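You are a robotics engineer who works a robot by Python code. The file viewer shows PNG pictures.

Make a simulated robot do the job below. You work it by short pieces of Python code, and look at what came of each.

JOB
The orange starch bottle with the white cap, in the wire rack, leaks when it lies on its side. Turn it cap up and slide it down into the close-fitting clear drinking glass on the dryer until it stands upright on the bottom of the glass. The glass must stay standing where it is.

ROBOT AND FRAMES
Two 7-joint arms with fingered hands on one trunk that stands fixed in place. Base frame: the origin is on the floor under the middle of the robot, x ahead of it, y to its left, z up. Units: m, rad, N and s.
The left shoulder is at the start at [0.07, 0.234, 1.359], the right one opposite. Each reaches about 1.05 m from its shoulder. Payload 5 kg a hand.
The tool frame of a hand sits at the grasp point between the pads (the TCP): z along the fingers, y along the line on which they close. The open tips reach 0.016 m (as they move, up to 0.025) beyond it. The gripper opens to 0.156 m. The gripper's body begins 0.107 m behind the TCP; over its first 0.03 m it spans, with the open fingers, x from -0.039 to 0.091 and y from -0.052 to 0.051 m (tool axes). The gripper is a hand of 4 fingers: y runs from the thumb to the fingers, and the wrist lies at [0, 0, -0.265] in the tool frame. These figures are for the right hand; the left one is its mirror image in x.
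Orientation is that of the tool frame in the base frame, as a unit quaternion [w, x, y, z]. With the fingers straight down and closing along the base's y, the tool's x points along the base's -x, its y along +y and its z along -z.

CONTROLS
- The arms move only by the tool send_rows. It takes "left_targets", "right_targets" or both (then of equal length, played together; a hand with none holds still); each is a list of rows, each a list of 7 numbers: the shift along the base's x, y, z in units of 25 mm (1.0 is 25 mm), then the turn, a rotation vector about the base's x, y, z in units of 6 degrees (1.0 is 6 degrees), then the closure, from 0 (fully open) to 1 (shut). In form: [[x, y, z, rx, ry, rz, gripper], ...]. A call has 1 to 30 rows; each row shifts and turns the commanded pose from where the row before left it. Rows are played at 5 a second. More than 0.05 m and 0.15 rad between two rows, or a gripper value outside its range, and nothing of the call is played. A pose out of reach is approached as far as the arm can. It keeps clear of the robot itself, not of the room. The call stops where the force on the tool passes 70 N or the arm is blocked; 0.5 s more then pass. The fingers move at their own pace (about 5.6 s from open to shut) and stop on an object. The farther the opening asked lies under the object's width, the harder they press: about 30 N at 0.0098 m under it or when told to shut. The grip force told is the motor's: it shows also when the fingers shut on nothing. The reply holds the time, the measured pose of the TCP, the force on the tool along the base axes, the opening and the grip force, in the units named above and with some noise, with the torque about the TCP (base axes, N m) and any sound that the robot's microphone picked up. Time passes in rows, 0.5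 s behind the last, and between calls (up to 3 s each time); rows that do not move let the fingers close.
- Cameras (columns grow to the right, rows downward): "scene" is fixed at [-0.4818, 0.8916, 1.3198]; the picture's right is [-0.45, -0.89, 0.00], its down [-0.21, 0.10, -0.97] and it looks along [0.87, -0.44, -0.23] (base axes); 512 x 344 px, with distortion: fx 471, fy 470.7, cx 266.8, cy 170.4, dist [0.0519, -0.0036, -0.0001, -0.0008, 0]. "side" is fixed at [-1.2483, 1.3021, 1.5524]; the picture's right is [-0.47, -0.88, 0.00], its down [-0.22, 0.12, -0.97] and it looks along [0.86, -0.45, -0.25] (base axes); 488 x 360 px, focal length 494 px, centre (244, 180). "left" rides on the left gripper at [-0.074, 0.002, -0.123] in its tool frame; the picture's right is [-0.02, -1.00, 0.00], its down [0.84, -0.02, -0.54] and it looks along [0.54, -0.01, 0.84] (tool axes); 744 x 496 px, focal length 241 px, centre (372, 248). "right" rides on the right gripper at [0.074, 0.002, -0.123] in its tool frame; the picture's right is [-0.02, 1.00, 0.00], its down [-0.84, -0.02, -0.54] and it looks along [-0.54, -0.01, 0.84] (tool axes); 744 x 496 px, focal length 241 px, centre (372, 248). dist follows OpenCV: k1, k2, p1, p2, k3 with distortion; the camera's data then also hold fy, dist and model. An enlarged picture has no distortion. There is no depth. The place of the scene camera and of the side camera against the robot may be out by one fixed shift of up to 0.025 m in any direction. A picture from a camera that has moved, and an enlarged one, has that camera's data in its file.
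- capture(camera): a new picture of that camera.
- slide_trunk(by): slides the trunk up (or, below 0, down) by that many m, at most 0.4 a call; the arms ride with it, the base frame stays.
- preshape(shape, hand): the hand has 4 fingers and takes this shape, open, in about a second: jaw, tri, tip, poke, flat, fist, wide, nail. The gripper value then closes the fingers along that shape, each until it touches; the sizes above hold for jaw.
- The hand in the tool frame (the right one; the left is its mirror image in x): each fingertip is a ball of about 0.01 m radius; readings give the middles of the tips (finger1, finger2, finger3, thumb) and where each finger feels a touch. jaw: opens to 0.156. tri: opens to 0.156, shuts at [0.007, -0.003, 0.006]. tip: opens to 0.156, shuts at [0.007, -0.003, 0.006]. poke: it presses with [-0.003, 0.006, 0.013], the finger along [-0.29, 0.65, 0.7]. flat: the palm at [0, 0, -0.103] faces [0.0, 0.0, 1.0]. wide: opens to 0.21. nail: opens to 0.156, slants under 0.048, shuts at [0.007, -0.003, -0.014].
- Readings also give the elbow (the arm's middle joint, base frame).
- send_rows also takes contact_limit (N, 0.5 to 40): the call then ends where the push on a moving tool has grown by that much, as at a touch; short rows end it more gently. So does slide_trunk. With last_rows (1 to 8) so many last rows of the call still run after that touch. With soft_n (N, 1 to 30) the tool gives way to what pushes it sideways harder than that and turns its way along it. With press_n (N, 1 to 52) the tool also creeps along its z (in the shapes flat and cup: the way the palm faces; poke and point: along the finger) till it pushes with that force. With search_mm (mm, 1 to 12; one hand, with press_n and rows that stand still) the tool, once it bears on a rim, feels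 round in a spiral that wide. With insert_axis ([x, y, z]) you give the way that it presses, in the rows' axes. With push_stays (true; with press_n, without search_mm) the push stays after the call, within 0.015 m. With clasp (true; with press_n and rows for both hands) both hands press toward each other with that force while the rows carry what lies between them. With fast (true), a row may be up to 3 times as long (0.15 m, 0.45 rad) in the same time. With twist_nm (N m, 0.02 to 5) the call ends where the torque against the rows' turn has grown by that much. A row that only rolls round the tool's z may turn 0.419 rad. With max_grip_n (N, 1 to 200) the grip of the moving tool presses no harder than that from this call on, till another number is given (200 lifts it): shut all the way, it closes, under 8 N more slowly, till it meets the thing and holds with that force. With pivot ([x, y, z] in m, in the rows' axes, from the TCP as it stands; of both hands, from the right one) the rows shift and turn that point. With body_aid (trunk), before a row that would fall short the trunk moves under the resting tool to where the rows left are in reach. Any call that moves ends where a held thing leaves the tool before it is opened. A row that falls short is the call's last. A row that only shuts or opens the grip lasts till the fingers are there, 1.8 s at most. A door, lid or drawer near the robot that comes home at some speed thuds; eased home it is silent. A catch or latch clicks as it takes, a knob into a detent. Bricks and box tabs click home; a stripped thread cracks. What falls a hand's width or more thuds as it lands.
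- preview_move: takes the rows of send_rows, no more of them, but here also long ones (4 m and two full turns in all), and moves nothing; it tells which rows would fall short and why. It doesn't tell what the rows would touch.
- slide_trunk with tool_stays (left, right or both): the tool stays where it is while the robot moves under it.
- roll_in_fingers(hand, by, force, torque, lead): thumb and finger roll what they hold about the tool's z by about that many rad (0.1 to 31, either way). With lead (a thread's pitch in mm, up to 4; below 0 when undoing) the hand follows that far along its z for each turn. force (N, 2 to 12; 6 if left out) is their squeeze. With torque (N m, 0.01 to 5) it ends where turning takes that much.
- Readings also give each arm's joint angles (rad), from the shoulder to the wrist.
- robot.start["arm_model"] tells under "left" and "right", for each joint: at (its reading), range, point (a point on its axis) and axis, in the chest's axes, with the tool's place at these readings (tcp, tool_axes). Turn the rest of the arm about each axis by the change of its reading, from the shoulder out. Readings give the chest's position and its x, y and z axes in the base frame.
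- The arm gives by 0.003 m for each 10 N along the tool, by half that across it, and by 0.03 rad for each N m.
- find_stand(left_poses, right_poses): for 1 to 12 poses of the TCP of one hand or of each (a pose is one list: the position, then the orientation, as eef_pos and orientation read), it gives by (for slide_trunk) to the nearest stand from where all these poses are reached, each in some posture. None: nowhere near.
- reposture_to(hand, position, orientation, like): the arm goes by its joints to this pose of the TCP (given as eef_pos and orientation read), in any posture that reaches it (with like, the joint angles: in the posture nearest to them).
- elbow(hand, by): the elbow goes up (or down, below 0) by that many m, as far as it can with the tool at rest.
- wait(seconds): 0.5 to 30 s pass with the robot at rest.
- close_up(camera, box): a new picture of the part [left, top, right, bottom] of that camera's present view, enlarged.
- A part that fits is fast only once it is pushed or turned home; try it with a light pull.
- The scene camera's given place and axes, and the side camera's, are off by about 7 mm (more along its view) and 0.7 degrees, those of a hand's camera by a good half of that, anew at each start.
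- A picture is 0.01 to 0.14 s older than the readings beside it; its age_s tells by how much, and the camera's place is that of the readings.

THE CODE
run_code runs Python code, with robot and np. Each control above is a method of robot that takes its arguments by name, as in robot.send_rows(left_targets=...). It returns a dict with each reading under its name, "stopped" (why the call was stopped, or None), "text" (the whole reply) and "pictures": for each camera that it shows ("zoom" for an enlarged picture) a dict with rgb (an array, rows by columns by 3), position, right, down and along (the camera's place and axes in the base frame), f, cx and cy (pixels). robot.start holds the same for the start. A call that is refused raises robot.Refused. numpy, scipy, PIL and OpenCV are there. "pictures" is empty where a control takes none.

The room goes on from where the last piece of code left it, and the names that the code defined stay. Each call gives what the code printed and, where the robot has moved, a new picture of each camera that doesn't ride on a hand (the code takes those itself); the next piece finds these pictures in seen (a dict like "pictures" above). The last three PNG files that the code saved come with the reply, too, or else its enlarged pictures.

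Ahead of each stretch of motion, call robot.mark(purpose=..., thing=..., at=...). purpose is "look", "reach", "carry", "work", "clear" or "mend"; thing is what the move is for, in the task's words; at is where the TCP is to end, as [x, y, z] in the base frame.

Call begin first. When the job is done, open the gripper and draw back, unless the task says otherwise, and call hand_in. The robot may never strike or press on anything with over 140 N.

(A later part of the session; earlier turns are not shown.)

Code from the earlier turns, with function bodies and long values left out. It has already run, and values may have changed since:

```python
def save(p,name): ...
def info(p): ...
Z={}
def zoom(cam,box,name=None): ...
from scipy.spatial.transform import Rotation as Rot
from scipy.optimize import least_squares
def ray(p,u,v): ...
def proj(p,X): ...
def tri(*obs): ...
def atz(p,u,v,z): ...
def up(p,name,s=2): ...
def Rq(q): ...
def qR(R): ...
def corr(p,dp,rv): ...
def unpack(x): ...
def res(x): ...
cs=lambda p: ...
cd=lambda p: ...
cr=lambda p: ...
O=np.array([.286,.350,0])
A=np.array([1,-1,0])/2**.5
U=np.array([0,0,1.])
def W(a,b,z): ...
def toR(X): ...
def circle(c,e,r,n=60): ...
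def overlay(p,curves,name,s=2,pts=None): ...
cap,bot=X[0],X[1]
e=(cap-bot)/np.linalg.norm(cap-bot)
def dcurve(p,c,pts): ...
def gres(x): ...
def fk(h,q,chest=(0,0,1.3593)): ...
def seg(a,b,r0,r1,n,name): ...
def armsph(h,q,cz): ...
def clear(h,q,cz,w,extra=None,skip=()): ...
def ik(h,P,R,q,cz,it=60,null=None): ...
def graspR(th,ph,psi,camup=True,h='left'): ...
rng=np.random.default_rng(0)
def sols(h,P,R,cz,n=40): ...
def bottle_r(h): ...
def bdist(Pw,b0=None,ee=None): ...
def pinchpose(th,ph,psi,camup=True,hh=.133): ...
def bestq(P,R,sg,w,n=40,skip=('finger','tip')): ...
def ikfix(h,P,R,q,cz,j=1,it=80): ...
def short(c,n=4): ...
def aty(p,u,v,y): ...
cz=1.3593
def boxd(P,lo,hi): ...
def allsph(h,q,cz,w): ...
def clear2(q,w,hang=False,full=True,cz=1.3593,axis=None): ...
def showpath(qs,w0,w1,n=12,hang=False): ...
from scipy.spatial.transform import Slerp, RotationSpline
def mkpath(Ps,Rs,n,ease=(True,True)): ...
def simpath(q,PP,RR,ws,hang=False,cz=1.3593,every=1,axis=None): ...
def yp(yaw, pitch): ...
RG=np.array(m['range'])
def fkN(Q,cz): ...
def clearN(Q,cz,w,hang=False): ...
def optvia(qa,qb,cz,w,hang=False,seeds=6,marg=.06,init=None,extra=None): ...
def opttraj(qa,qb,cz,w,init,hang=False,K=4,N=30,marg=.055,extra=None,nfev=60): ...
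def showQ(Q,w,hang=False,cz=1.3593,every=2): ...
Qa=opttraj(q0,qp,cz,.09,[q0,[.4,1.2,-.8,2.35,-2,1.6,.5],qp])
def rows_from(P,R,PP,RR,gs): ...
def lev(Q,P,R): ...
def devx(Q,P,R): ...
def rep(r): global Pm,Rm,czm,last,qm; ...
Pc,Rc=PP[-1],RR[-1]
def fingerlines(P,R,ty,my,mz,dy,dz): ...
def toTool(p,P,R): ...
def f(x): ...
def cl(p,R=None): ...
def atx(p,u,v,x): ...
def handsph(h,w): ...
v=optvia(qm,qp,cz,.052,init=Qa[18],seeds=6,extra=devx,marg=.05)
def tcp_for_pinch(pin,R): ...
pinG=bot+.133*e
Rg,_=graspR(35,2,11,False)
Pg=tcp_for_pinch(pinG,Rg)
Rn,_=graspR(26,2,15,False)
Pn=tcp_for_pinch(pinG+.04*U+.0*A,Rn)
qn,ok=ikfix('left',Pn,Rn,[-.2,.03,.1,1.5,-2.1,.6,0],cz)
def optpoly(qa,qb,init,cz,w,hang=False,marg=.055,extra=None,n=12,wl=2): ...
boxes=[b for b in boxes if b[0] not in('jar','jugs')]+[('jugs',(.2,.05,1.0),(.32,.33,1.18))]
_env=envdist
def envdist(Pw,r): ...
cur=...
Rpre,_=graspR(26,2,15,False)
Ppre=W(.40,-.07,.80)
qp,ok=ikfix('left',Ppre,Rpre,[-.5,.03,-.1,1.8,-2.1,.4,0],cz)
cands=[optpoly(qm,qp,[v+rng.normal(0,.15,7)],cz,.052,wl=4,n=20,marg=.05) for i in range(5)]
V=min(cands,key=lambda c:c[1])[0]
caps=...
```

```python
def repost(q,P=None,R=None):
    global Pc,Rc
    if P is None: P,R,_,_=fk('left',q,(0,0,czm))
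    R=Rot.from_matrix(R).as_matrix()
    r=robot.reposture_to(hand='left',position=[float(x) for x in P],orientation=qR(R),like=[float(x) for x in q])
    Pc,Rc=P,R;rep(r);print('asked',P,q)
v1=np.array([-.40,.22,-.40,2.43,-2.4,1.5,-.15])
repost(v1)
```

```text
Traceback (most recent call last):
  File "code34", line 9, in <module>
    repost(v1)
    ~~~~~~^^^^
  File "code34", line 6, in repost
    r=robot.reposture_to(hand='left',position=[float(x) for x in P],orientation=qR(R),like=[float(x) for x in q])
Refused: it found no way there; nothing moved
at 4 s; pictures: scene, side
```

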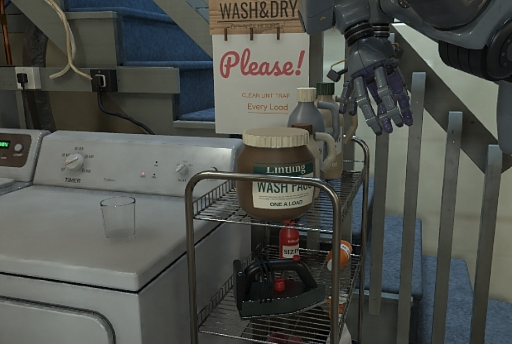

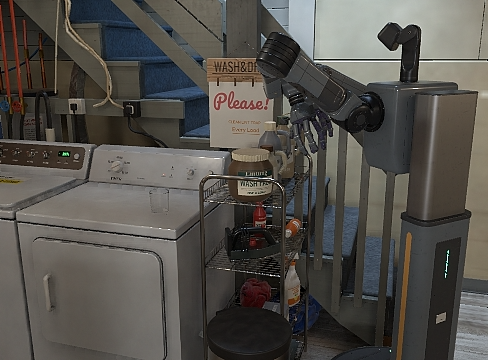

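```python
v1b=qm+(v1-qm)*.86
Q=v1b+(qp-v1b)*np.linspace(0,1,21)[:,None];d,P,R=clearN(Q,cz,.052);print(v1b,np.round(d*1000).astype(int))
Q=qm+(v1b-qm)*np.linspace(0,1,21)[:,None];d,P,R=clearN(Q,cz,.052);print(P[:,2])
try: repost(v1b)
except robot.Refused as ex: print('refused',ex)
```

```text
[-0.3061  0.4917 -0.3761  2.4233 -2.1672  1.5001 -0.194 ] [76 74 72 71 71 65 52 41 32 26 24 24 25 27 34 42 43 46 52 52 44]
[1.2073 1.1894 1.1713 1.1533 1.1356 1.1182 1.1014 1.0854 1.0705 1.0566 1.0441 1.033  1.0235 1.0157 1.0097 1.0054 1.0029 1.0021 1.003  1.0054 1.0092]
refused it found no way there; nothing moved
at 4 s; pictures: scene, side
```

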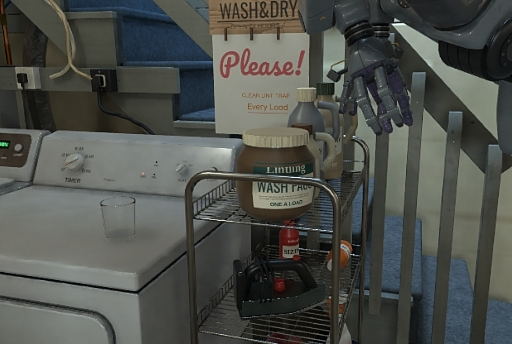

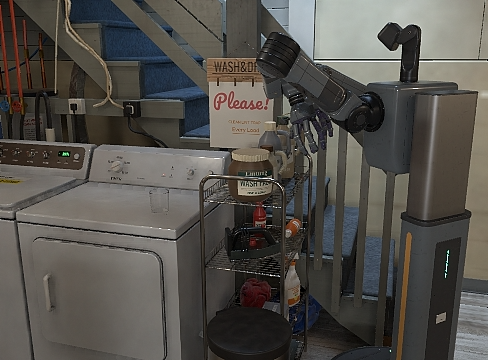

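```python
for s in(.2,.4,.6,.86,1):
    q=qm+(v1-qm)*s;P,R,p,_=fk('left',q,(0,0,czm));R=Rot.from_matrix(R).as_matrix()
    print(s,q,P,'wrist',p[5],np.linalg.norm(p[5]-p[1]),short(clear2(q,.052),4))
    print('  ',robot.find_stand(left_poses=[[*map(float,P),*qR(R)]])['text'])
Q=qm+(v1-qm)*np.linspace(0,1,16)[1:,None];Q=np.vstack([Q,v1+(qp-v1)*np.linspace(0,1,11)[1:,None]]);P,R,_,_=fkN(Q,czm);R=Rot.from_matrix(R).as_matrix()
print(robot.preview_move(left_targets=rows_from(Pc,Rc,P,R,.66))['text'])
simpath(qm,P,R,.052,every=2);
```

```text
0.2 [ 0.1368  1.7728 -0.2632  2.3916 -1.0696  1.5008 -0.4012] [0.2656 0.2091 1.1239] wrist [0.3722 0.2663 1.3592] 0.30404960986094726 cam/jar:41 cam/jugs:69 finger/hoop:86 palm/jar:88
   by: 0.0
0.4 [ 0.0026  1.3846 -0.2974  2.4012 -1.4022  1.5006 -0.3384] [0.2584 0.148  1.0524] wrist [0.3533 0.2357 1.2833] 0.2934253992103609 fore/jar:40 fore/jugs:57 cam/jugs:76 cam/jar:78
   by: 0.0
0.6 [-0.1316  0.9964 -0.3316  2.4108 -1.7348  1.5004 -0.2756] [0.2531 0.0591 1.0096] wrist [0.3252 0.1882 1.2291] 0.29003051976957184 fore/hoop:36 fore/jar:45 fore/jugs:51 fore/postN:66
   by: 0.0
0.86 [-0.3061  0.4917 -0.3761  2.4233 -2.1672  1.5001 -0.194 ] [ 0.2676 -0.064   1.0089] wrist [0.2917 0.1157 1.2017] 0.2963980566137626 fore/hoop:76 fore/postN:77 fore/chest:87 fore0/hoop:97
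   by: 0.0
1 [-0.4   0.22 -0.4   2.43 -2.4   1.5  -0.15] [ 0.2925 -0.1164  1.029 ] wrist [0.2831 0.0799 1.2063] 0.30397477809437934 fore/chest:41 fore0/chest:78 elbow/chest:86 wrist/chest:103
   by: 0.0
every row is in reach
left fingertips at the last pose, as now bent (base frame): [[0.496, -0.009, 0.777], [0.511, -0.021, 0.816], [0.552, 0.037, 0.819], [0.537, 0.05, 0.779]]
0 1 [ 0.073 -0.098  1.179] [ 0.21  2.13 -0.24  2.39 -0.79  1.45 -0.5 ] el [0.06 0.54 1.54] cam/jar:77 cam/jugs:106 tip/hoop:109
2 1 [ 0.085 -0.114  1.124] [ 0.04  2.05 -0.23  2.41 -0.9   1.31 -0.55] el [0.1  0.55 1.52] cam/jar:41 cam/jugs:69 finger/hoop:86
4 1 [ 0.108 -0.143  1.074] [-0.22  1.98 -0.11  2.42 -0.99  1.14 -0.55] el [0.13 0.56 1.49] cam/jar:60 fore/jar:60 cam/jugs:68
6 1 [ 0.141 -0.183  1.034] [-0.55  2.    0.09  2.43 -1.04  0.9  -0.53] el [0.18 0.55 1.47] fore/jar:32 fore/jugs:56 wrist/jar:87
8 1 [ 0.182 -0.229  1.01 ] [-0.83  2.11  0.27  2.43 -1.04  0.62 -0.48] el [0.23 0.53 1.46] fore/jar:44 fore/jugs:59 cam/top:94
10 1 [ 0.23  -0.273  1.002] [-1.01  2.27  0.4   2.43 -1.03  0.32 -0.36] el [0.29 0.49 1.46] fore/jar:59 fore/jugs:77 palm/chest:111
12 1 [ 0.282 -0.307  1.01 ] [-1.06  2.48  0.47  2.42 -0.99  0.02 -0.16] el [0.33 0.44 1.47] fore/jar:79 fore/jugs:86 palm/chest:109
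14 0 [ 0.334 -0.325  1.029] [-1.12  2.54  0.51  2.47 -0.46 -0.25 -0.54] el [0.35 0.42 1.46] fore/jar:95 fore/jugs:106 wrist/chest:107
16 0 [ 0.382 -0.295  1.006] [-1.12  2.54  0.53  2.28 -1.03 -0.35  0.24] el [0.35 0.42 1.46] fore/jugs:52 fore/jar:59 fore/rarm:72
18 0 [ 0.417 -0.25   0.975] [-1.12  2.54  0.47  2.17 -1.11 -0.58  0.53] el [0.35 0.42 1.46] fore/jugs:10 fore/jar:26 finger/rarm:43
20 0 [ 0.436 -0.193  0.931] [-1.12  2.54  0.39  2.09 -1.06 -0.83  0.71] el [0.35 0.42 1.46] fore/jugs:-18 fore/jar:-8 cam/top:14
22 0 [ 0.432 -0.13   0.872] [-1.12  2.54  0.31  2.04 -0.93 -1.07  0.87] el [0.35 0.43 1.46] finger/jugs2:-59 tip/jugs2:-46 fore/jar:-37
24 0 [ 0.4  -0.07  0.8 ] [-1.12  2.54  0.23  2.03 -0.78 -1.3   1.03] el [0.35 0.43 1.46] finger/jugs2:-116 tip/jugs2:-116 fore/jar:-53
at 4 s; pictures: scene, side
```

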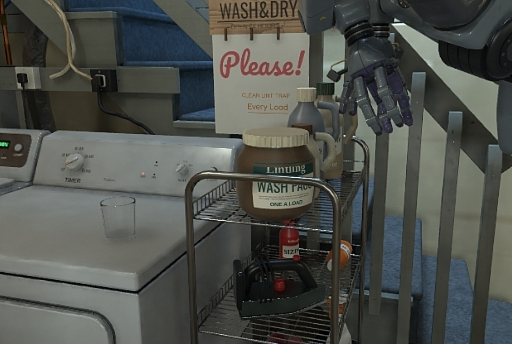

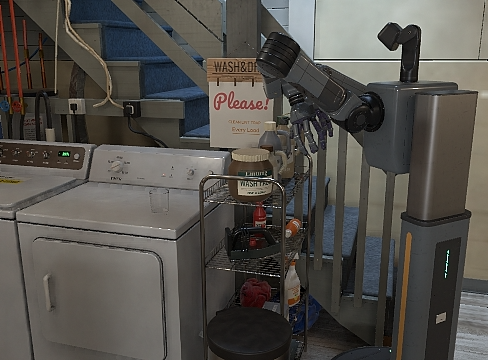

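```python
for v in([-.36,.45,-.40,2.38,-2.2,1.5,-.2],[-.40,.45,-.42,2.35,-2.2,1.45,-.2],[-.45,.5,-.45,2.3,-2.2,1.4,-.2],[-.5,.45,-.45,2.35,-2.0,1.3,-.2],[-.55,.5,-.5,2.3,-2.0,1.2,-.2]):
    v=np.array(v);Q=qm+(v-qm)*np.linspace(0,1,31)[:,None];d,P,R=clearN(Q,cz,.052);print(np.round(d*1000).astype(int),toR(P[-1]),P[:,2].min())
    Q=v+(qp-v)*np.linspace(0,1,21)[:,None];d,P,R=clearN(Q,cz,.052);print(np.round(d*1000).astype(int))
```

```text
[105  92  79  67  56  47  40  36  36  40  46  52  41  32  24  19  18  19  23  30  30  24  21  22  26  34  43  53  64  76  82] [ 0.2754 -0.3254  0.9851] 0.9807179781764171
[82 87 87 83 72 62 53 45 40 38 37 36 37 40 47 49 49 52 56 51 44]
[105  91  78  66  54  44  36  32  33  38  44  44  31  21  13   9   9  14  22  26  19  15  15  20  28  37  46  57  69  82  81] [ 0.2735 -0.3403  0.9692] 0.9660334588082014
[81 87 91 81 72 64 57 52 49 47 46 45 46 49 55 54 54 55 58 51 44]
[105  91  77  63  50  39  30  26  27  32  38  33  19   6  -3  -6  -3   6  16  14   6   2   4  11  20  30  41  54  68  83  90] [ 0.2485 -0.3562  0.9286] 0.9284944471926957
[90 95 87 81 75 70 66 63 60 57 55 55 57 61 62 59 59 60 59 51 44]
[105  90  77  64  52  43  38  37  42  49  43  29  16   7   3   5  13  23  24  16  12  13  19  28  38  49  61  75  88  79  70] [ 0.2755 -0.3935  1.0152] 0.9996972589904382
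[70 77 85 92 91 85 79 75 71 68 65 64 64 66 64 61 60 60 57 50 44]
[105  90  75  61  48  37  31  31  36  43  31  15   1  -8  -9  -1  10  21  13   5   3   7  16  26  37  50  65  81  80  74  69] [ 0.262  -0.4153  0.9797] 0.9694590494368517
[ 69  80  91 101 108 103  97  92  88  84  81  80  79  76  72  69  66  66  59  51  44]
at 4 s; pictures: none, as the robot has not moved
```

```python
v2=np.array([-.24,.45,-.38,2.395,-2.2,1.55,-.2])
Q=qm+(v2-qm)*np.linspace(0,1,31)[:,None];d,P,R=clearN(Q,cz,.052);print(np.round(d*1000).astype(int),toR(P[-1]))
if d.min()>.022:
    for q in(v2,qm+(v2-qm)*.38):
        try: repost(q);break
        except robot.Refused as ex: print('refused',ex)
```

```text
[105  93  82  71  61  52  45  40  38  39  43  49  55  51  43  36  31  27  26  28  32  32  25  21  21  25  31  40  50  59  70] [ 0.2962 -0.2892  1.0111]
at 4 s; pictures: none, as the robot has not moved
```

```python
for c in(1.40,1.44,1.48,1.52):
    print('cz',c)
    for q2 in(-.05,.05,.15):
        q,ok=ikfix('left',Pg,Rg,[-.1,q2,.1,1.2,-1.8,.6,0],c);print('  g',ok,np.round(q,2),short([x for x in clear2(q,.052,cz=c) if x[1] in('fore','fore0','elbow','upper')],4))
    qn_,ok=ikfix('left',Pn,Rn,[-.1,.05,.1,1.2,-1.6,.6,0],c);print('  n',ok,np.round(qn_,2),short([x for x in clear2(qn_,.052,cz=c) if x[1] in('fore','fore0','elbow','upper')],4))
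    qp_,ok=ikfix('left',Ppre,Rpre,qn_,c);print('  p',ok,np.round(qp_,2),short(clear2(qp_,.052,cz=c),4))
    v=np.array([-.3,.35,-.38,2.33,-2.1,1.4,-.2])
    Q=qm+(v-qm)*np.linspace(0,1,21)[:,None];d,P,R=clearN(Q,c,.052);print(np.round(d*1000).astype(int),toR(P[-1]))
    Q=v+(qp_-v)*np.linspace(0,1,21)[:,None];d,P,R=clearN(Q,c,.052);print(np.round(d*1000).astype(int))
```

```text
cz 1.4
  g True [-0.13 -0.05  0.15  1.29 -2.06  0.72  0.01] fore/iron:35 fore/postN:39 fore/top:42 fore/rail:78
  g True [-0.14  0.05  0.04  1.29 -1.98  0.65  0.06] fore/postN:23 fore/iron:32 fore/top:37 fore0/postN:79
  g True [-0.13  0.15 -0.07  1.28 -1.89  0.58  0.11] fore/postN:8 fore/top:28 fore/iron:30 fore0/postN:63
  n True [-0.22  0.05  0.01  1.36 -1.7   0.56 -0.12] fore/postN:33 fore/top:51 fore/iron:62 fore/rail:72
  p True [-0.47  0.05 -0.2   1.58 -1.69  0.34 -0.14] elbow/chest:28 tip/rail:46 finger/rail:48 fore0/chest:66
[136 126 108  91  76  63  56  55  56  62  55  44  37  37  43  41  41  49  64  81  84] [ 0.3376 -0.3148  1.078 ]
[84 89 95 93 87 73 60 49 40 35 33 34 36 40 40 41 43 45 52 58 46]
cz 1.44
  g True [-0.09 -0.05  0.15  1.14 -1.95  0.67 -0.14] fore/top:34 fore/iron:43 fore/postN:44 fore/rail:76
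  g True [-0.09  0.05  0.01  1.13 -1.84  0.59 -0.1 ] fore/postN:29 fore/top:29 fore/iron:41 fore/hoop:73
  g True [-0.08  0.15 -0.12  1.13 -1.72  0.51 -0.07] fore/postN:14 fore/top:19 fore/iron:39 fore0/postN:58
  n True [-0.17  0.05 -0.02  1.22 -1.53  0.53 -0.31] fore/postN:41 fore/top:45 fore/iron:71 fore/rail:73
  p True [-0.42  0.05 -0.25  1.45 -1.4   0.29 -0.43] elbow/chest:30 tip/rail:46 finger/rail:48 fore0/chest:68
[136 136 134 129 112  98  86  79  71  69  73  80  70  65  65  68  73  75  84  98  84] [ 0.3376 -0.3148  1.118 ]
[84 91 97 96 93 90 79 65 52 43 38 38 41 38 35 36 38 41 48 59 46]
cz 1.48
  g True [-0.02 -0.05  0.15  0.95 -1.81  0.62 -0.33] fore/top:26 fore/postN:50 fore/iron:53 fore/rail:75
  g True [-0.02  0.05 -0.02  0.95 -1.65  0.54 -0.3 ] fore/top:21 fore/postN:36 fore/iron:52 fore/hoop:62
  g True [-0.01  0.15 -0.2   0.95 -1.47  0.46 -0.31] fore/top:12 fore/postN:22 fore/hoop:45 fore/iron:52
  n True [-0.11  0.05 -0.06  1.06 -1.33  0.51 -0.52] fore/top:40 fore/postN:50 fore/rail:78 fore/hoop:79
  p True [-0.36  0.05 -0.3   1.32 -1.07  0.27 -0.74] elbow/chest:35 tip/rail:46 finger/rail:48 wrist/top:72
[136 136 134 131 129 128 121 109  98  92  90  93  97  94  92  93  97 102 107 100  84] [ 0.3376 -0.3148  1.158 ]
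[84 92 99 98 93 91 90 85 70 57 49 45 47 38 31 30 30 30 44 56 46]
cz 1.52
  g True [ 0.07 -0.05  0.15  0.73 -1.64  0.59 -0.55] fore/top:18 fore/postN:59 fore/iron:65 fore/hoop:69
  g True [ 0.07  0.05 -0.09  0.73 -1.39  0.51 -0.56] fore/top:12 fore/postN:45 fore/hoop:53 fore0/hoop:62
  g True [ 0.08  0.15 -0.34  0.75 -1.09  0.42 -0.61] fore/top:6 fore/postN:30 fore/hoop:35 fore0/hoop:43
  n True [-0.03  0.05 -0.12  0.88 -1.1   0.51 -0.75] fore/top:34 fore/postN:57 fore/hoop:69 fore/rail:87
  p True [-0.3   0.05 -0.37  1.18 -0.73  0.27 -1.05] elbow/chest:45 tip/rail:46 finger/rail:48 wrist/top:72
[136 136 134 131 129 128 128 123 116 111 107 102  97  94  94  95  98 102 107 100  84] [ 0.3376 -0.3148  1.198 ]
[ 84  93 102 103  97  92  90  90  84  75  63  55  54  39  28  23  19  16  39  54  46]
at 4 s; pictures: none, as the robot has not moved
```

```python
rep(robot.slide_trunk(by=.095));Pc=Pc+[0,0,.095]
v=np.array([-.33,.40,-.40,2.30,-2.0,1.3,-.2])
Q=qm+(v-qm)*np.linspace(0,1,21)[:,None];d,P,R=clearN(Q,czm,.052);print(np.round(d*1000).astype(int),toR(P[-1]),P[:,2].min())
if d.min()>.05:
    try: repost(v)
    except robot.Refused as ex: print('refused',ex)
```

```text
time: 5.5
left_eef_pos: [0.2701, 0.2319, 1.3003]
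left_orientation: [-0.222, -0.289, 0.931, -0.018]
left_force: [-1.0, -0.6, -0.5]
left_moment: [0.02, -0.02, 0.02]
left_gripper_width: 0.0531
left_grasp_force: 0.0
left_shape: jaw
left_fingertips: [[-0.0215, 0.0358, 0.0053], [0.0214, 0.0352, 0.0054], [0.0214, -0.036, 0.0061], [-0.0215, -0.0364, 0.0066]]
left_joint angles: [0.269, 2.171, -0.23, 2.384, -0.73, 1.494, -0.473]
left_elbow: [0.0516, 0.5266, 1.648]
chest position: [0.0015, 0.0005, 1.452]
stopped: None rack: [ 0.0723 -0.0948  1.3003]
[135 135 133 131 122 106  93  84  75  72  74  81  70  63  61  64  69  77  85  98  92] [ 0.3351 -0.3269  1.1269] 1.1119535284240754
refused it found no way there; nothing moved
at 5 s; pictures: scene, side
```

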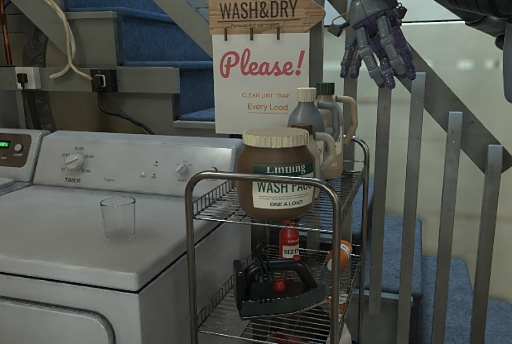

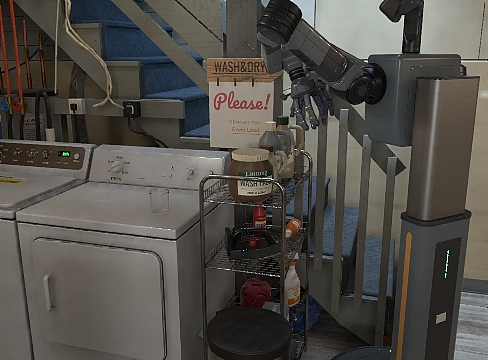

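```python
for s in(.8,.6,.4):
    try: repost(qm+(v-qm)*s);break
    except robot.Refused as ex: print(s,'refused',ex)
```

```text
0.8 refused it found no way there; nothing moved
time: 9.2
left_eef_pos: [0.2771, 0.065, 1.1251]
left_orientation: [-0.239, -0.235, 0.904, -0.267]
left_force: [0.5, -0.5, 0.8]
left_moment: [0.0, -0.02, 0.0]
left_gripper_width: 0.0531
left_grasp_force: 0.0
left_shape: jaw
left_fingertips: [[-0.0215, 0.0358, 0.0053], [0.0214, 0.0352, 0.0054], [0.0214, -0.036, 0.0061], [-0.0215, -0.0364, 0.0066]]
left_joint angles: [-0.098, 1.103, -0.328, 2.332, -1.496, 1.381, -0.314]
left_elbow: [0.0841, 0.541, 1.2838]
chest position: [0.001, 0.0006, 1.4519]
stopped: None rack: [ 0.1952 -0.2078  1.1251]
asked [0.2772 0.0636 1.1263] [-0.0904  1.1084 -0.332   2.3336 -1.492   1.3776 -0.3092]
at 9 s; pictures: scene, side
```

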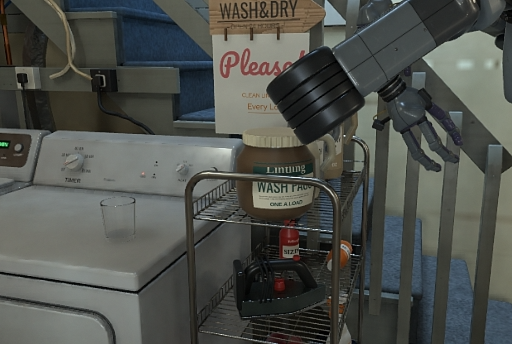

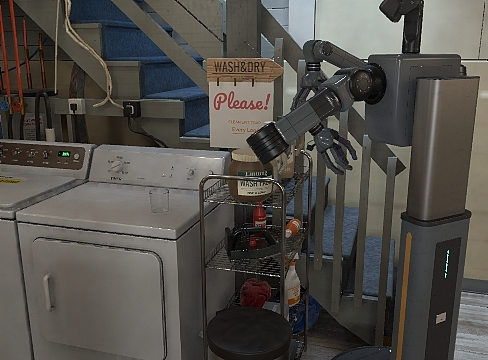

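```python
cz=czm
Ppre=W(.40,-.085,.81)
qp,ok=ikfix('left',Ppre,Rpre,[-.42,.08,-.25,1.45,-1.4,.29,-.43],cz);print(qp)
def showpath(qs,w0,w1,n=12,hang=False):
    for qa,qb in zip(qs[:-1],qs[1:]):
        Pa=fk('left',qa,(0,0,cz))[0];Pb=fk('left',qb,(0,0,cz))[0]
        for s in np.linspace(0,1,n):
            q=qa+(qb-qa)*s;P,R,p,_=fk('left',q,(0,0,cz));u=(Pb-Pa)/np.linalg.norm(Pb-Pa)
            print(f'{s:.2f}',np.round(toR(P),3),'z',np.round(toR(O+R[:,2]),2),'yz %.2f'%R[2,1],'el',np.round(toR(p[3]),2),'dev %.2f'%np.linalg.norm(np.cross(P-Pa,u)),short(clear2(q,w0+(w1-w0)*s,hang,cz=cz),3))
showpath([qm,qp],.052,.052,11)
sl=Slerp([0,1],Rot.from_matrix([Rc,Rpre]))
for via,sv in[(W(.29,-.29,.98),.4),(W(.28,-.3,.93),.6),(W(.3,-.25,.93),.25)]:
    PP,RR=mkpath([Pc,via,Ppre],[Rc,sl(sv).as_matrix(),Rpre],22);simpath(qm,PP,RR,.052,cz=cz,every=3);print()
cands=[optpoly(qm,qp,[v+rng.normal(0,.15,7)],cz,.052,wl=4,n=20,marg=.075) for i in range(3)]
V=min(cands,key=lambda c:c[1])[0];print(V)
showpath([qm,*V,qp],.052,.052,9)
```

```text
[-0.4314  0.08   -0.3125  1.4553 -1.2858  0.2354 -0.512 ]
0.00 [ 0.196 -0.209  1.125] z [ 0.2  -0.64 -0.74] yz -0.37 el [-0.28 -0.01  1.28] dev 0.00 fore/jar:68 fore/jugs:75 cam/jugs:95
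0.10 [ 0.246 -0.2    1.121] z [ 0.36 -0.68 -0.64] yz -0.46 el [-0.27 -0.03  1.25] dev 0.04 fore/jar:31 fore/jugs:40 cam/jugs:83
0.20 [ 0.291 -0.185  1.114] z [ 0.51 -0.67 -0.54] yz -0.51 el [-0.26 -0.05  1.22] dev 0.07 fore/jar:-4 fore/jugs:13 wrist/jugs:50
0.30 [ 0.331 -0.163  1.102] z [ 0.65 -0.63 -0.44] yz -0.52 el [-0.26 -0.08  1.2 ] dev 0.10 fore/jar:-15 fore/jugs:8 wrist/jugs:18
0.40 [ 0.364 -0.139  1.083] z [ 0.76 -0.55 -0.35] yz -0.50 el [-0.25 -0.11  1.18] dev 0.12 fore/jar:-10 fore/hoop:-6 wrist/jugs:3
0.50 [ 0.389 -0.114  1.056] z [ 0.85 -0.44 -0.29] yz -0.46 el [-0.24 -0.14  1.16] dev 0.13 fore/hoop:-10 cam/top:-4 fore/postN:-2
0.60 [ 0.406 -0.091  1.02 ] z [ 0.92 -0.31 -0.25] yz -0.38 el [-0.23 -0.17  1.14] dev 0.13 fore/top:-38 cam/top:-9 fore/hoop:3
0.70 [ 0.416 -0.073  0.976] z [ 0.95 -0.17 -0.26] yz -0.30 el [-0.21 -0.2   1.13] dev 0.12 finger/top:-20 wrist/top:-19 palm/top:-14
0.80 [ 0.417 -0.065  0.925] z [ 0.96 -0.04 -0.29] yz -0.21 el [-0.2  -0.24  1.12] dev 0.09 finger/top:-10 wrist/top:-4 palm/top:4
0.90 [ 0.412 -0.068  0.868] z [ 0.93  0.07 -0.35] yz -0.12 el [-0.18 -0.27  1.12] dev 0.05 wrist/top:31 palm/top:35 finger/top:43
1.00 [ 0.4   -0.085  0.81 ] z [ 0.88  0.17 -0.44] yz -0.03 el [-0.17 -0.31  1.12] dev 0.00 elbow/chest:38 finger/rail:63 tip/rail:63
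0 1 [ 0.199 -0.212  1.122] [-0.11  1.1  -0.33  2.33 -1.51  1.36 -0.3 ] el [0.08 0.54 1.28] fore/jar:66 fore/jugs:73 cam/jugs:98
3 1 [ 0.223 -0.243  1.084] [-0.21  1.04 -0.39  2.32 -1.63  1.18 -0.21] el [0.06 0.53 1.26] fore/jar:54 fore/jugs:63 fore/hoop:90
6 1 [ 0.263 -0.281  1.022] [-0.36  0.9  -0.48  2.25 -1.82  0.9  -0.09] el [0.02 0.5  1.23] fore/hoop:58 fore/postN:74 fore/jar:98
9 1 [ 0.299 -0.288  0.965] [-0.47  0.74 -0.53  2.11 -1.9   0.65 -0.05] el [-0.03  0.46  1.2 ] fore/hoop:74 fore/postN:74 fore/top:84
12 1 [ 0.332 -0.255  0.915] [-0.51  0.59 -0.53  1.93 -1.79  0.44 -0.11] el [-0.05  0.42  1.18] fore/postN:99 fore/hoop:100 fore/top:102
15 1 [ 0.362 -0.192  0.868] [-0.51  0.41 -0.49  1.73 -1.55  0.3  -0.28] el [-0.06  0.36  1.15] wrist/top:104 fore/postN:123 finger/top:124
18 1 [ 0.389 -0.119  0.827] [-0.47  0.18 -0.37  1.54 -1.36  0.25 -0.45] el [-0.06  0.28  1.13] elbow/chest:69 wrist/top:86 palm/top:94
21 1 [ 0.4   -0.085  0.81 ] [-0.43  0.07 -0.31  1.45 -1.3   0.24 -0.51] el [-0.05  0.25  1.12] elbow/chest:36 finger/rail:63 tip/rail:63

0 1 [ 0.198 -0.213  1.122] [-0.12  1.1  -0.32  2.34 -1.5   1.36 -0.3 ] el [0.08 0.54 1.28] fore/jar:66 fore/jugs:73 cam/jugs:98
3 1 [ 0.212 -0.245  1.081] [-0.32  1.09 -0.33  2.35 -1.6   1.11 -0.23] el [0.04 0.54 1.28] fore/jar:56 fore/jugs:78 fore/hoop:91
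6 1 [ 0.237 -0.29   1.014] [-0.56  0.96 -0.41  2.29 -1.79  0.74 -0.12] el [-0.02  0.51  1.26] fore/hoop:69 fore/postN:79 wrist/chest:92
9 1 [ 0.265 -0.306  0.954] [-0.68  0.76 -0.49  2.13 -1.84  0.46 -0.13] el [-0.07  0.46  1.23] fore/hoop:113 fore/postN:114 wrist/chest:118
12 1 [ 0.3   -0.279  0.903] [-0.68  0.57 -0.54  1.94 -1.62  0.26 -0.31] el [-0.1   0.41  1.2 ] fore/chest:149 fore/postN:160 wrist/top:162
15 1 [ 0.341 -0.21   0.86 ] [-0.63  0.34 -0.47  1.75 -1.39  0.24 -0.49] el [-0.1   0.34  1.16] fore0/chest:113 fore/chest:113 elbow/chest:118
18 1 [ 0.382 -0.125  0.825] [-0.5   0.17 -0.38  1.55 -1.28  0.23 -0.52] el [-0.07  0.28  1.13] elbow/chest:66 fore0/chest:90 wrist/top:97
21 1 [ 0.4   -0.085  0.81 ] [-0.43  0.1  -0.33  1.46 -1.24  0.22 -0.53] el [-0.05  0.26  1.12] elbow/chest:44 finger/rail:63 tip/rail:63

0 1 [ 0.2   -0.211  1.12 ] [-0.1   1.09 -0.34  2.33 -1.51  1.37 -0.31] el [0.08 0.54 1.28] fore/jar:64 fore/jugs:70 cam/jugs:97
3 1 [ 0.228 -0.228  1.064] [-0.13  0.99 -0.45  2.24 -1.64  1.26 -0.29] el [0.07 0.52 1.24] fore/jar:33 fore/jugs:36 fore/hoop:70
6 1 [ 0.274 -0.248  0.977] [-0.17  0.82 -0.57  2.06 -1.78  1.08 -0.3 ] el [0.05 0.48 1.2 ] fore/hoop:15 fore/postN:34 fore/top:51
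9 1 [ 0.313 -0.246  0.909] [-0.24  0.68 -0.58  1.87 -1.78  0.88 -0.33] el [0.03 0.44 1.17] fore/top:12 fore/hoop:17 fore/postN:18
12 1 [ 0.344 -0.216  0.864] [-0.34  0.54 -0.52  1.71 -1.67  0.67 -0.37] el [-0.01  0.4   1.15] fore/top:42 wrist/top:45 fore/postN:48
15 1 [ 0.37  -0.167  0.835] [-0.42  0.36 -0.43  1.59 -1.52  0.47 -0.42] el [-0.04  0.34  1.13] wrist/top:59 fore/postN:90 fore/top:94
18 1 [ 0.391 -0.111  0.817] [-0.45  0.15 -0.33  1.49 -1.39  0.32 -0.47] el [-0.05  0.28  1.12] elbow/chest:61 wrist/top:76 finger/rail:82
21 1 [ 0.4   -0.085  0.81 ] [-0.44  0.05 -0.28  1.45 -1.34  0.26 -0.49] el [-0.05  0.24  1.12] elbow/chest:29 finger/rail:63 tip/rail:63

cost 0.7602840490586013
cost 0.5060396460529096
cost 0.5544045642559934
[[-0.0686  0.5457 -0.7737  2.3777 -2.749   1.2923  0.5856]]
0.00 [ 0.196 -0.209  1.125] z [ 0.2  -0.64 -0.74] yz -0.37 el [-0.28 -0.01  1.28] dev 0.00 fore/jar:68 fore/jugs:75 cam/jugs:95
0.12 [ 0.208 -0.219  1.097] z [ 0.22 -0.58 -0.78] yz -0.33 el [-0.27 -0.02  1.26] dev 0.02 fore/jar:66 fore/jugs:69 fore/rarm:99
0.25 [ 0.222 -0.23   1.073] z [ 0.25 -0.53 -0.81] yz -0.31 el [-0.26 -0.03  1.24] dev 0.03 fore/jar:72 fore/jugs:72 fore/rarm:94
0.38 [ 0.238 -0.241  1.054] z [ 0.29 -0.47 -0.84] yz -0.30 el [-0.25 -0.04  1.22] dev 0.04 fore/jar:83 fore/jugs:84 fore/hoop:89
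0.50 [ 0.257 -0.253  1.039] z [ 0.33 -0.41 -0.85] yz -0.31 el [-0.24 -0.06  1.2 ] dev 0.04 fore/hoop:85 fore0/hoop:93 fore/rarm:98
0.62 [ 0.278 -0.264  1.03 ] z [ 0.38 -0.35 -0.86] yz -0.33 el [-0.23 -0.07  1.18] dev 0.04 fore/hoop:83 fore0/hoop:86 fore/rarm:102
0.75 [ 0.302 -0.276  1.026] z [ 0.43 -0.28 -0.86] yz -0.36 el [-0.21 -0.09  1.17] dev 0.03 fore0/hoop:86 fore/hoop:88 wrist/chest:96
0.88 [ 0.326 -0.287  1.029] z [ 0.49 -0.22 -0.84] yz -0.41 el [-0.2  -0.1   1.15] dev 0.02 wrist/chest:83 fore/chest:84 fore0/hoop:91
1.00 [ 0.352 -0.298  1.037] z [ 0.56 -0.16 -0.82] yz -0.46 el [-0.18 -0.12  1.14] dev 0.00 fore/chest:67 wrist/chest:69 fore0/hoop:101
0.00 [ 0.352 -0.298  1.037] z [ 0.56 -0.16 -0.82] yz -0.46 el [-0.18 -0.12  1.14] dev 0.00 fore/chest:67 wrist/chest:69 fore0/hoop:101
0.12 [ 0.377 -0.319  1.03 ] z [ 0.59 -0.32 -0.75] yz -0.43 el [-0.18 -0.14  1.13] dev 0.03 fore/chest:87 wrist/chest:99 fore0/hoop:101
0.25 [ 0.406 -0.325  1.03 ] z [ 0.64 -0.43 -0.64] yz -0.41 el [-0.18 -0.16  1.12] dev 0.06 fore0/hoop:102 fore0/postN:104 fore/chest:105
0.38 [ 0.434 -0.313  1.029] z [ 0.72 -0.47 -0.52] yz -0.38 el [-0.18 -0.19  1.12] dev 0.08 fore/hoop:105 fore/postN:106 fore0/hoop:107
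0.50 [ 0.459 -0.283  1.021] z [ 0.8  -0.44 -0.4 ] yz -0.34 el [-0.18 -0.21  1.12] dev 0.10 fore/top:93 fore/hoop:109 fore/postN:110
0.62 [ 0.474 -0.236  0.999] z [ 0.89 -0.34 -0.32] yz -0.27 el [-0.17 -0.23  1.11] dev 0.11 fore/top:79 wrist/top:102 elbow/chest:105
0.75 [ 0.473 -0.18   0.957] z [ 0.94 -0.18 -0.29] yz -0.19 el [-0.17 -0.26  1.11] dev 0.10 wrist/top:74 elbow/chest:82 fore/top:83
0.88 [ 0.45  -0.126  0.893] z [ 0.94 -0.   -0.33] yz -0.10 el [-0.17 -0.28  1.12] dev 0.07 finger/top:59 elbow/chest:59 wrist/top:67
1.00 [ 0.4   -0.085  0.81 ] z [ 0.88  0.17 -0.44] yz -0.03 el [-0.17 -0.31  1.12] dev 0.00 elbow/chest:38 finger/rail:63 tip/rail:63
at 9 s; pictures: none, as the robot has not moved
```

```python
for psi,th in[(15,26),(5,26),(5,29),(25,26)]:
    Rp_,_=graspR(th,2,psi,False);sl=Slerp([0,1],Rot.from_matrix([Rc,Rp_]))
    PP,RR=mkpath([Pc,W(.285,-.295,.975),Ppre],[Rc,sl(.45).as_matrix(),Rp_],22);q1=simpath(qm,PP,RR,.052,cz=cz,every=0)
    print(psi,th,'min',clearN(q1,cz,.052)[0].min(),np.round(q1[-1],2))
    PP,RR=mkpath([Ppre,Pn],[Rp_,Rn],12);q2=simpath(q1[-1],PP,RR,.052,cz=cz,every=5)
    PP,RR=mkpath([Pn,Pg],[Rn,Rg],6);q3=simpath(q2[-1],PP,RR,.052,cz=cz,every=10)
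```

```text
15 26 min 0.05564881542030897 [-0.43  0.08 -0.31  1.46 -1.29  0.23 -0.51]
0 1 [ 0.4   -0.081  0.81 ] [-0.42  0.09 -0.31  1.45 -1.28  0.24 -0.51] el [-0.05  0.25  1.12] elbow/chest:40 tip/rail:61 finger/rail:61
5 1 [ 0.402 -0.006  0.801] [-0.29  0.16 -0.28  1.34 -1.25  0.3  -0.44] el [0.   0.28 1.11] wrist/top:22 cam/rail:44 tip/rail:45
10 1 [0.403 0.068 0.792] [-0.15  0.2  -0.24  1.19 -1.21  0.39 -0.43] el [0.05 0.29 1.1 ] wrist/top:14 cam/iron:29 fore/postN:31
11 1 [0.403 0.072 0.791] [-0.14  0.2  -0.24  1.18 -1.21  0.39 -0.43] el [0.05 0.29 1.1 ] wrist/top:15 cam/iron:27 fore/postN:29
0 1 [0.403 0.072 0.788] [-0.13  0.21 -0.25  1.18 -1.22  0.39 -0.41] el [0.06 0.3  1.11] wrist/top:15 fore/postN:25 cam/iron:26
5 1 [0.406 0.072 0.75 ] [-0.01  0.32 -0.42  1.08 -1.35  0.34 -0.16] el [0.1  0.33 1.11] fore/postN:-8 fore/top:-2 finger/rail:6
5 26 min 0.0440203676327278 [-0.35  0.21 -0.35  1.42 -1.35  0.37 -0.39]
0 1 [ 0.4   -0.081  0.81 ] [-0.35  0.21 -0.35  1.42 -1.34  0.37 -0.39] el [-0.02  0.3   1.12] wrist/top:42 finger/rail:59 tip/rail:60
5 1 [ 0.402 -0.006  0.801] [-0.26  0.2  -0.28  1.32 -1.29  0.39 -0.4 ] el [0.01 0.29 1.11] wrist/top:11 cam/rail:40 tip/rail:45
10 1 [0.403 0.068 0.792] [-0.15  0.18 -0.22  1.19 -1.25  0.41 -0.42] el [0.05 0.29 1.1 ] wrist/top:14 cam/iron:29 fore/postN:32
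11 1 [0.403 0.072 0.791] [-0.14  0.18 -0.21  1.18 -1.24  0.41 -0.42] el [0.05 0.29 1.1 ] wrist/top:15 cam/iron:27 fore/postN:31
0 1 [0.403 0.072 0.788] [-0.14  0.19 -0.23  1.17 -1.25  0.4  -0.4 ] el [0.05 0.29 1.1 ] wrist/top:15 cam/iron:26 fore/postN:27
5 1 [0.406 0.072 0.75 ] [-0.02  0.3  -0.39  1.08 -1.39  0.36 -0.15] el [0.09 0.33 1.11] fore/postN:-5 fore/top:1 finger/rail:6
5 29 min 0.038706437578241264 [-0.33  0.27 -0.39  1.45 -1.49  0.33 -0.18]
0 1 [ 0.4   -0.081  0.81 ] [-0.33  0.27 -0.39  1.45 -1.48  0.33 -0.19] el [-0.01  0.31  1.12] wrist/top:36 tip/rail:60 finger/rail:60
5 1 [ 0.402 -0.006  0.801] [-0.26  0.21 -0.29  1.33 -1.37  0.38 -0.3 ] el [0.01 0.3  1.11] wrist/top:6 cam/rail:43 tip/rail:45
10 1 [0.403 0.068 0.792] [-0.15  0.16 -0.19  1.19 -1.29  0.42 -0.4 ] el [0.05 0.28 1.1 ] wrist/top:14 cam/iron:29 wrist/jar:32
11 1 [0.403 0.072 0.791] [-0.15  0.16 -0.19  1.18 -1.28  0.43 -0.41] el [0.05 0.28 1.1 ] wrist/top:15 cam/iron:27 wrist/jar:32
0 1 [0.403 0.072 0.788] [-0.14  0.17 -0.2   1.17 -1.29  0.42 -0.39] el [0.05 0.29 1.1 ] wrist/top:15 cam/iron:26 fore/postN:30
5 1 [0.406 0.072 0.75 ] [-0.03  0.28 -0.35  1.08 -1.44  0.39 -0.14] el [0.09 0.32 1.11] fore/postN:-1 fore/top:3 finger/rail:6
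25 26 min -0.019104339186018192 [-0.51 -0.16 -0.21  1.46 -1.2   0.18 -0.77]
0 1 [ 0.4   -0.081  0.81 ] [-0.5  -0.14 -0.21  1.46 -1.2   0.18 -0.76] el [-0.07  0.18  1.13] elbow/chest:-40 fore0/chest:-2 fore/chest:48
5 1 [ 0.402 -0.006  0.801] [-0.32  0.11 -0.28  1.36 -1.18  0.21 -0.53] el [-0.01  0.26  1.11] wrist/top:36 tip/rail:44 cam/rail:51
10 1 [0.403 0.068 0.792] [-0.15  0.23 -0.29  1.2  -1.14  0.35 -0.46] el [0.05 0.3  1.11] wrist/top:14 fore/postN:29 cam/iron:30
11 1 [0.403 0.072 0.791] [-0.14  0.23 -0.29  1.19 -1.14  0.36 -0.46] el [0.05 0.3  1.11] wrist/top:15 fore/postN:25 cam/iron:27
0 1 [0.403 0.072 0.788] [-0.13  0.24 -0.3   1.18 -1.14  0.36 -0.44] el [0.06 0.31 1.11] wrist/top:15 fore/postN:22 cam/iron:26
5 1 [0.406 0.072 0.75 ] [ 0.    0.36 -0.49  1.08 -1.26  0.31 -0.18] el [0.1  0.34 1.12] fore/postN:-14 fore/top:-6 finger/rail:6
at 9 s; pictures: none, as the robot has not moved
```

```python
gcur=.66
def go(PP,RR,gs=None,**kw):
    global Pc,Rc,gcur
    gs=gcur if gs is None else gs
    r=robot.send_rows(left_targets=rows_from(Pc,Rc,PP,RR,gs),**kw);rep(r)
    if r['stopped']: Pc,Rc=Pm.copy(),Rm.copy()
    else: Pc,Rc=PP[-1],RR[-1]
    gcur=float(np.ravel(gs)[-1]);print('err',Pm-PP[-1],Rot.from_matrix(Rm@RR[-1].T).as_rotvec(degrees=True));return r
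Rp_,_=graspR(26,2,13,False);sl=Slerp([0,1],Rot.from_matrix([Rc,Rp_]))
PP,RR=mkpath([Pc,W(.285,-.295,.975),Ppre],[Rc,sl(.45).as_matrix(),Rp_],22)
go(PP,RR)
L2=robot.capture(camera='left')['pictures']['left'];R2=Rm.copy()
prof=[(0,.026),(.005,.030),(.100,.030),(.125,.016),(.147,.016)]
bcur=lambda b,ee:[circle(b+h*ee,ee,r) for h,r in prof]
def dense(a,b): return np.linspace(a,b,30)
rk=[dense(W(.33,0,z),W(.56,0,z)) for z in(.697,.729)]+[dense(W(.56,0,z),W(.56,.33,z)) for z in(.697,.729,.982)]+[dense(W(.564,0,.5),W(.564,0,1))]
overlay(L2,bcur(bot,e)+rk,'a.png',2)
```

```text
time: 14.2
left_eef_pos: [0.5085, 0.0075, 0.8107]
left_orientation: [0.155, 0.8, -0.28, 0.508]
left_force: [0.3, -0.5, 0.0]
left_moment: [0.0, 0.01, 0.0]
left_gripper_width: 0.0531
left_grasp_force: 0.0
left_shape: jaw
left_fingertips: [[-0.0215, 0.0358, 0.0053], [0.0214, 0.0352, 0.0054], [0.0214, -0.036, 0.0061], [-0.0215, -0.0364, 0.0066]]
left_joint angles: [-0.414, 0.108, -0.321, 1.443, -1.29, 0.26, -0.494]
left_elbow: [-0.0416, 0.2621, 1.1193]
left joints allow a turn about the tool's z of: [2.443, -5.76]
chest position: [-0.0012, -0.0002, 1.4535]
stopped: None rack: [ 0.3995 -0.0849  0.8107]
err [-0.0002  0.0004  0.0007] [-0.0034 -0.1524  0.0127]
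at 14 s; pictures: scene, side, a.png
```

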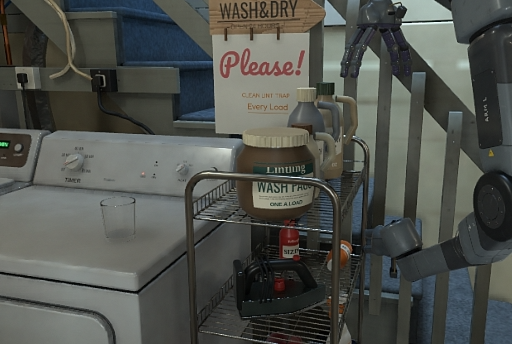

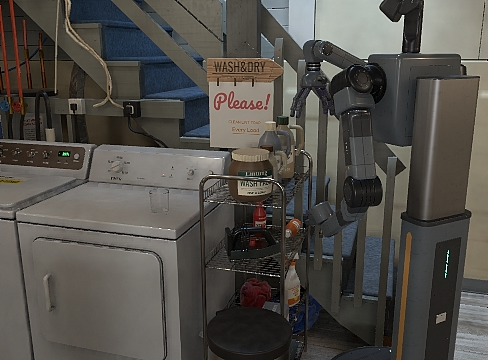

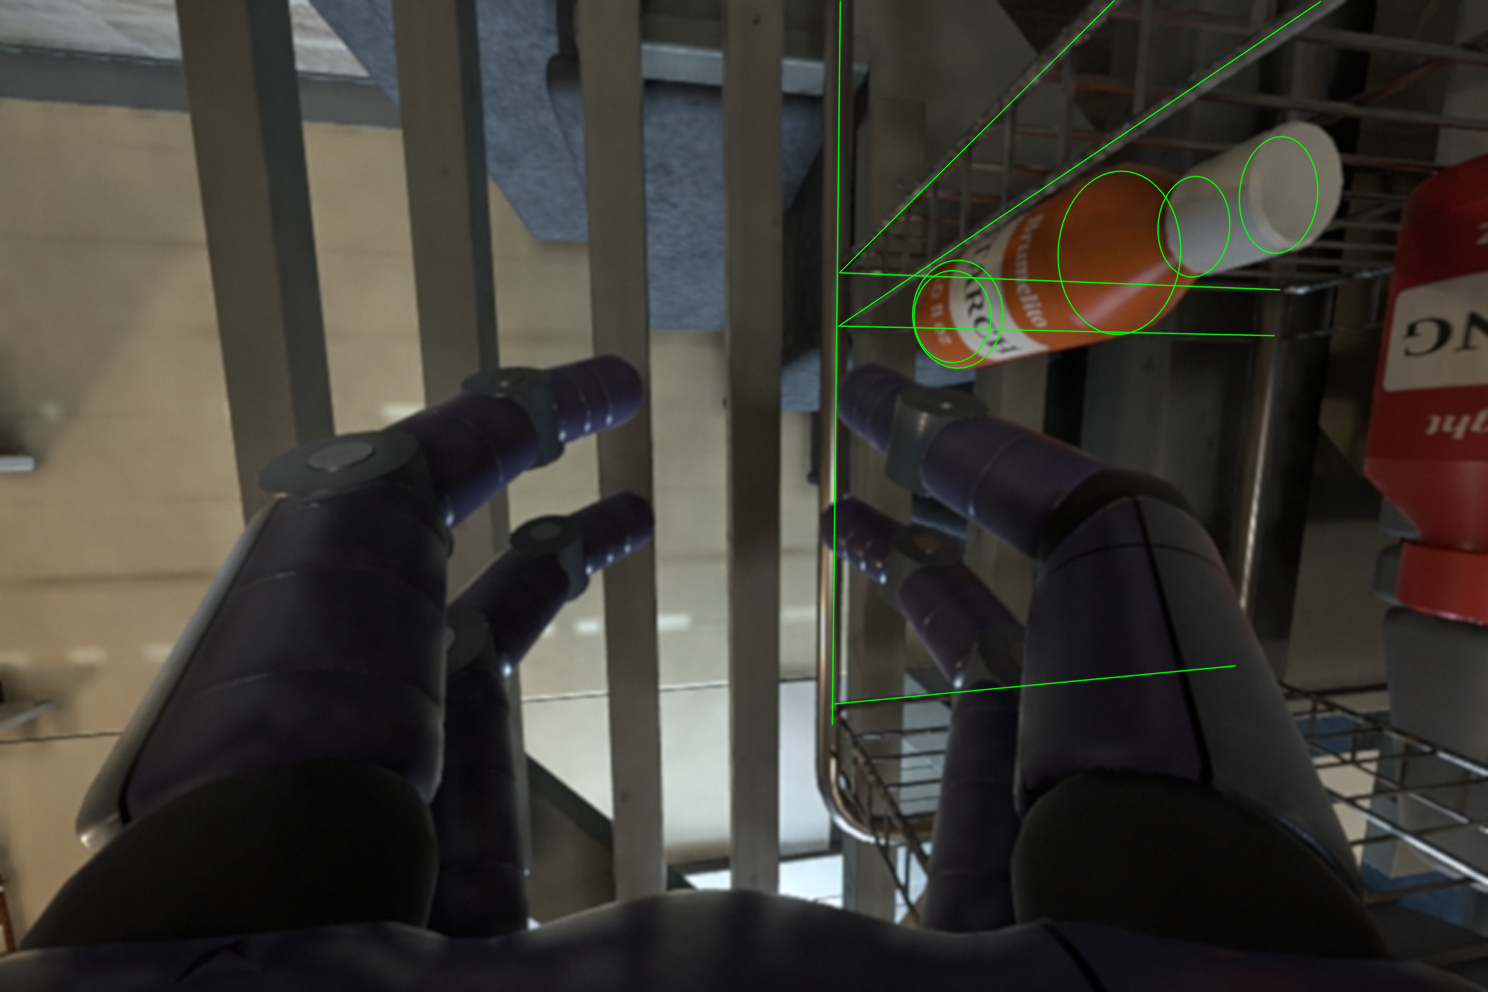

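```python
Z['l2']=zoom('left',[440,20,700,200]);overlay(Z['l2'],[],'a.png',2)
p=zoom('scene',[320,190,470,300]);P,R,S=armsph('left',qm,czm)
cur=[circle(c,np.array(p['along']),r) for c,r,n in S if n in('wrist','fore')]
overlay(cs(p),cur,'b.png',2)
Z['r2']=zoom('right',[325,130,425,200]);overlay(cr(Z['r2']),bcur(bot,e),'c.png',2)
```

```text
left [440, 20, 700, 200] (496, 744, 3) {'position': [0.3935, 0.0932, 0.7977], 'right': [0.596, 0.8029, 0.0119], 'down': [-0.105, 0.0632, 0.9925], 'along': [0.7961, -0.5927, 0.122], 'f': 665.0, 'cx': -173.6, 'cy': 628.3, 'age_s': 0.084}
scene [320, 190, 470, 300] (346, 512, 3) {'position': [-0.4818, 0.8916, 1.3198], 'right': [-0.4506, -0.8927, 0.0], 'down': [-0.2079, 0.1049, -0.9725], 'along': [0.8682, -0.4382, -0.2329], 'f': 1485.0, 'cx': -145.3, 'cy': -61.5, 'age_s': 0.105}
right [325, 130, 425, 200] (496, 744, 3) {'position': [0.4577, 0.0609, 1.4271], 'right': [0.0241, 0.9997, 0.0002], 'down': [0.8373, -0.0202, 0.5464], 'along': [0.5462, -0.013, -0.8376], 'f': 1710.0, 'cx': 350.7, 'cy': 836.1, 'age_s': 0.081}
at 14 s; pictures: a.png, b.png, c.png
```

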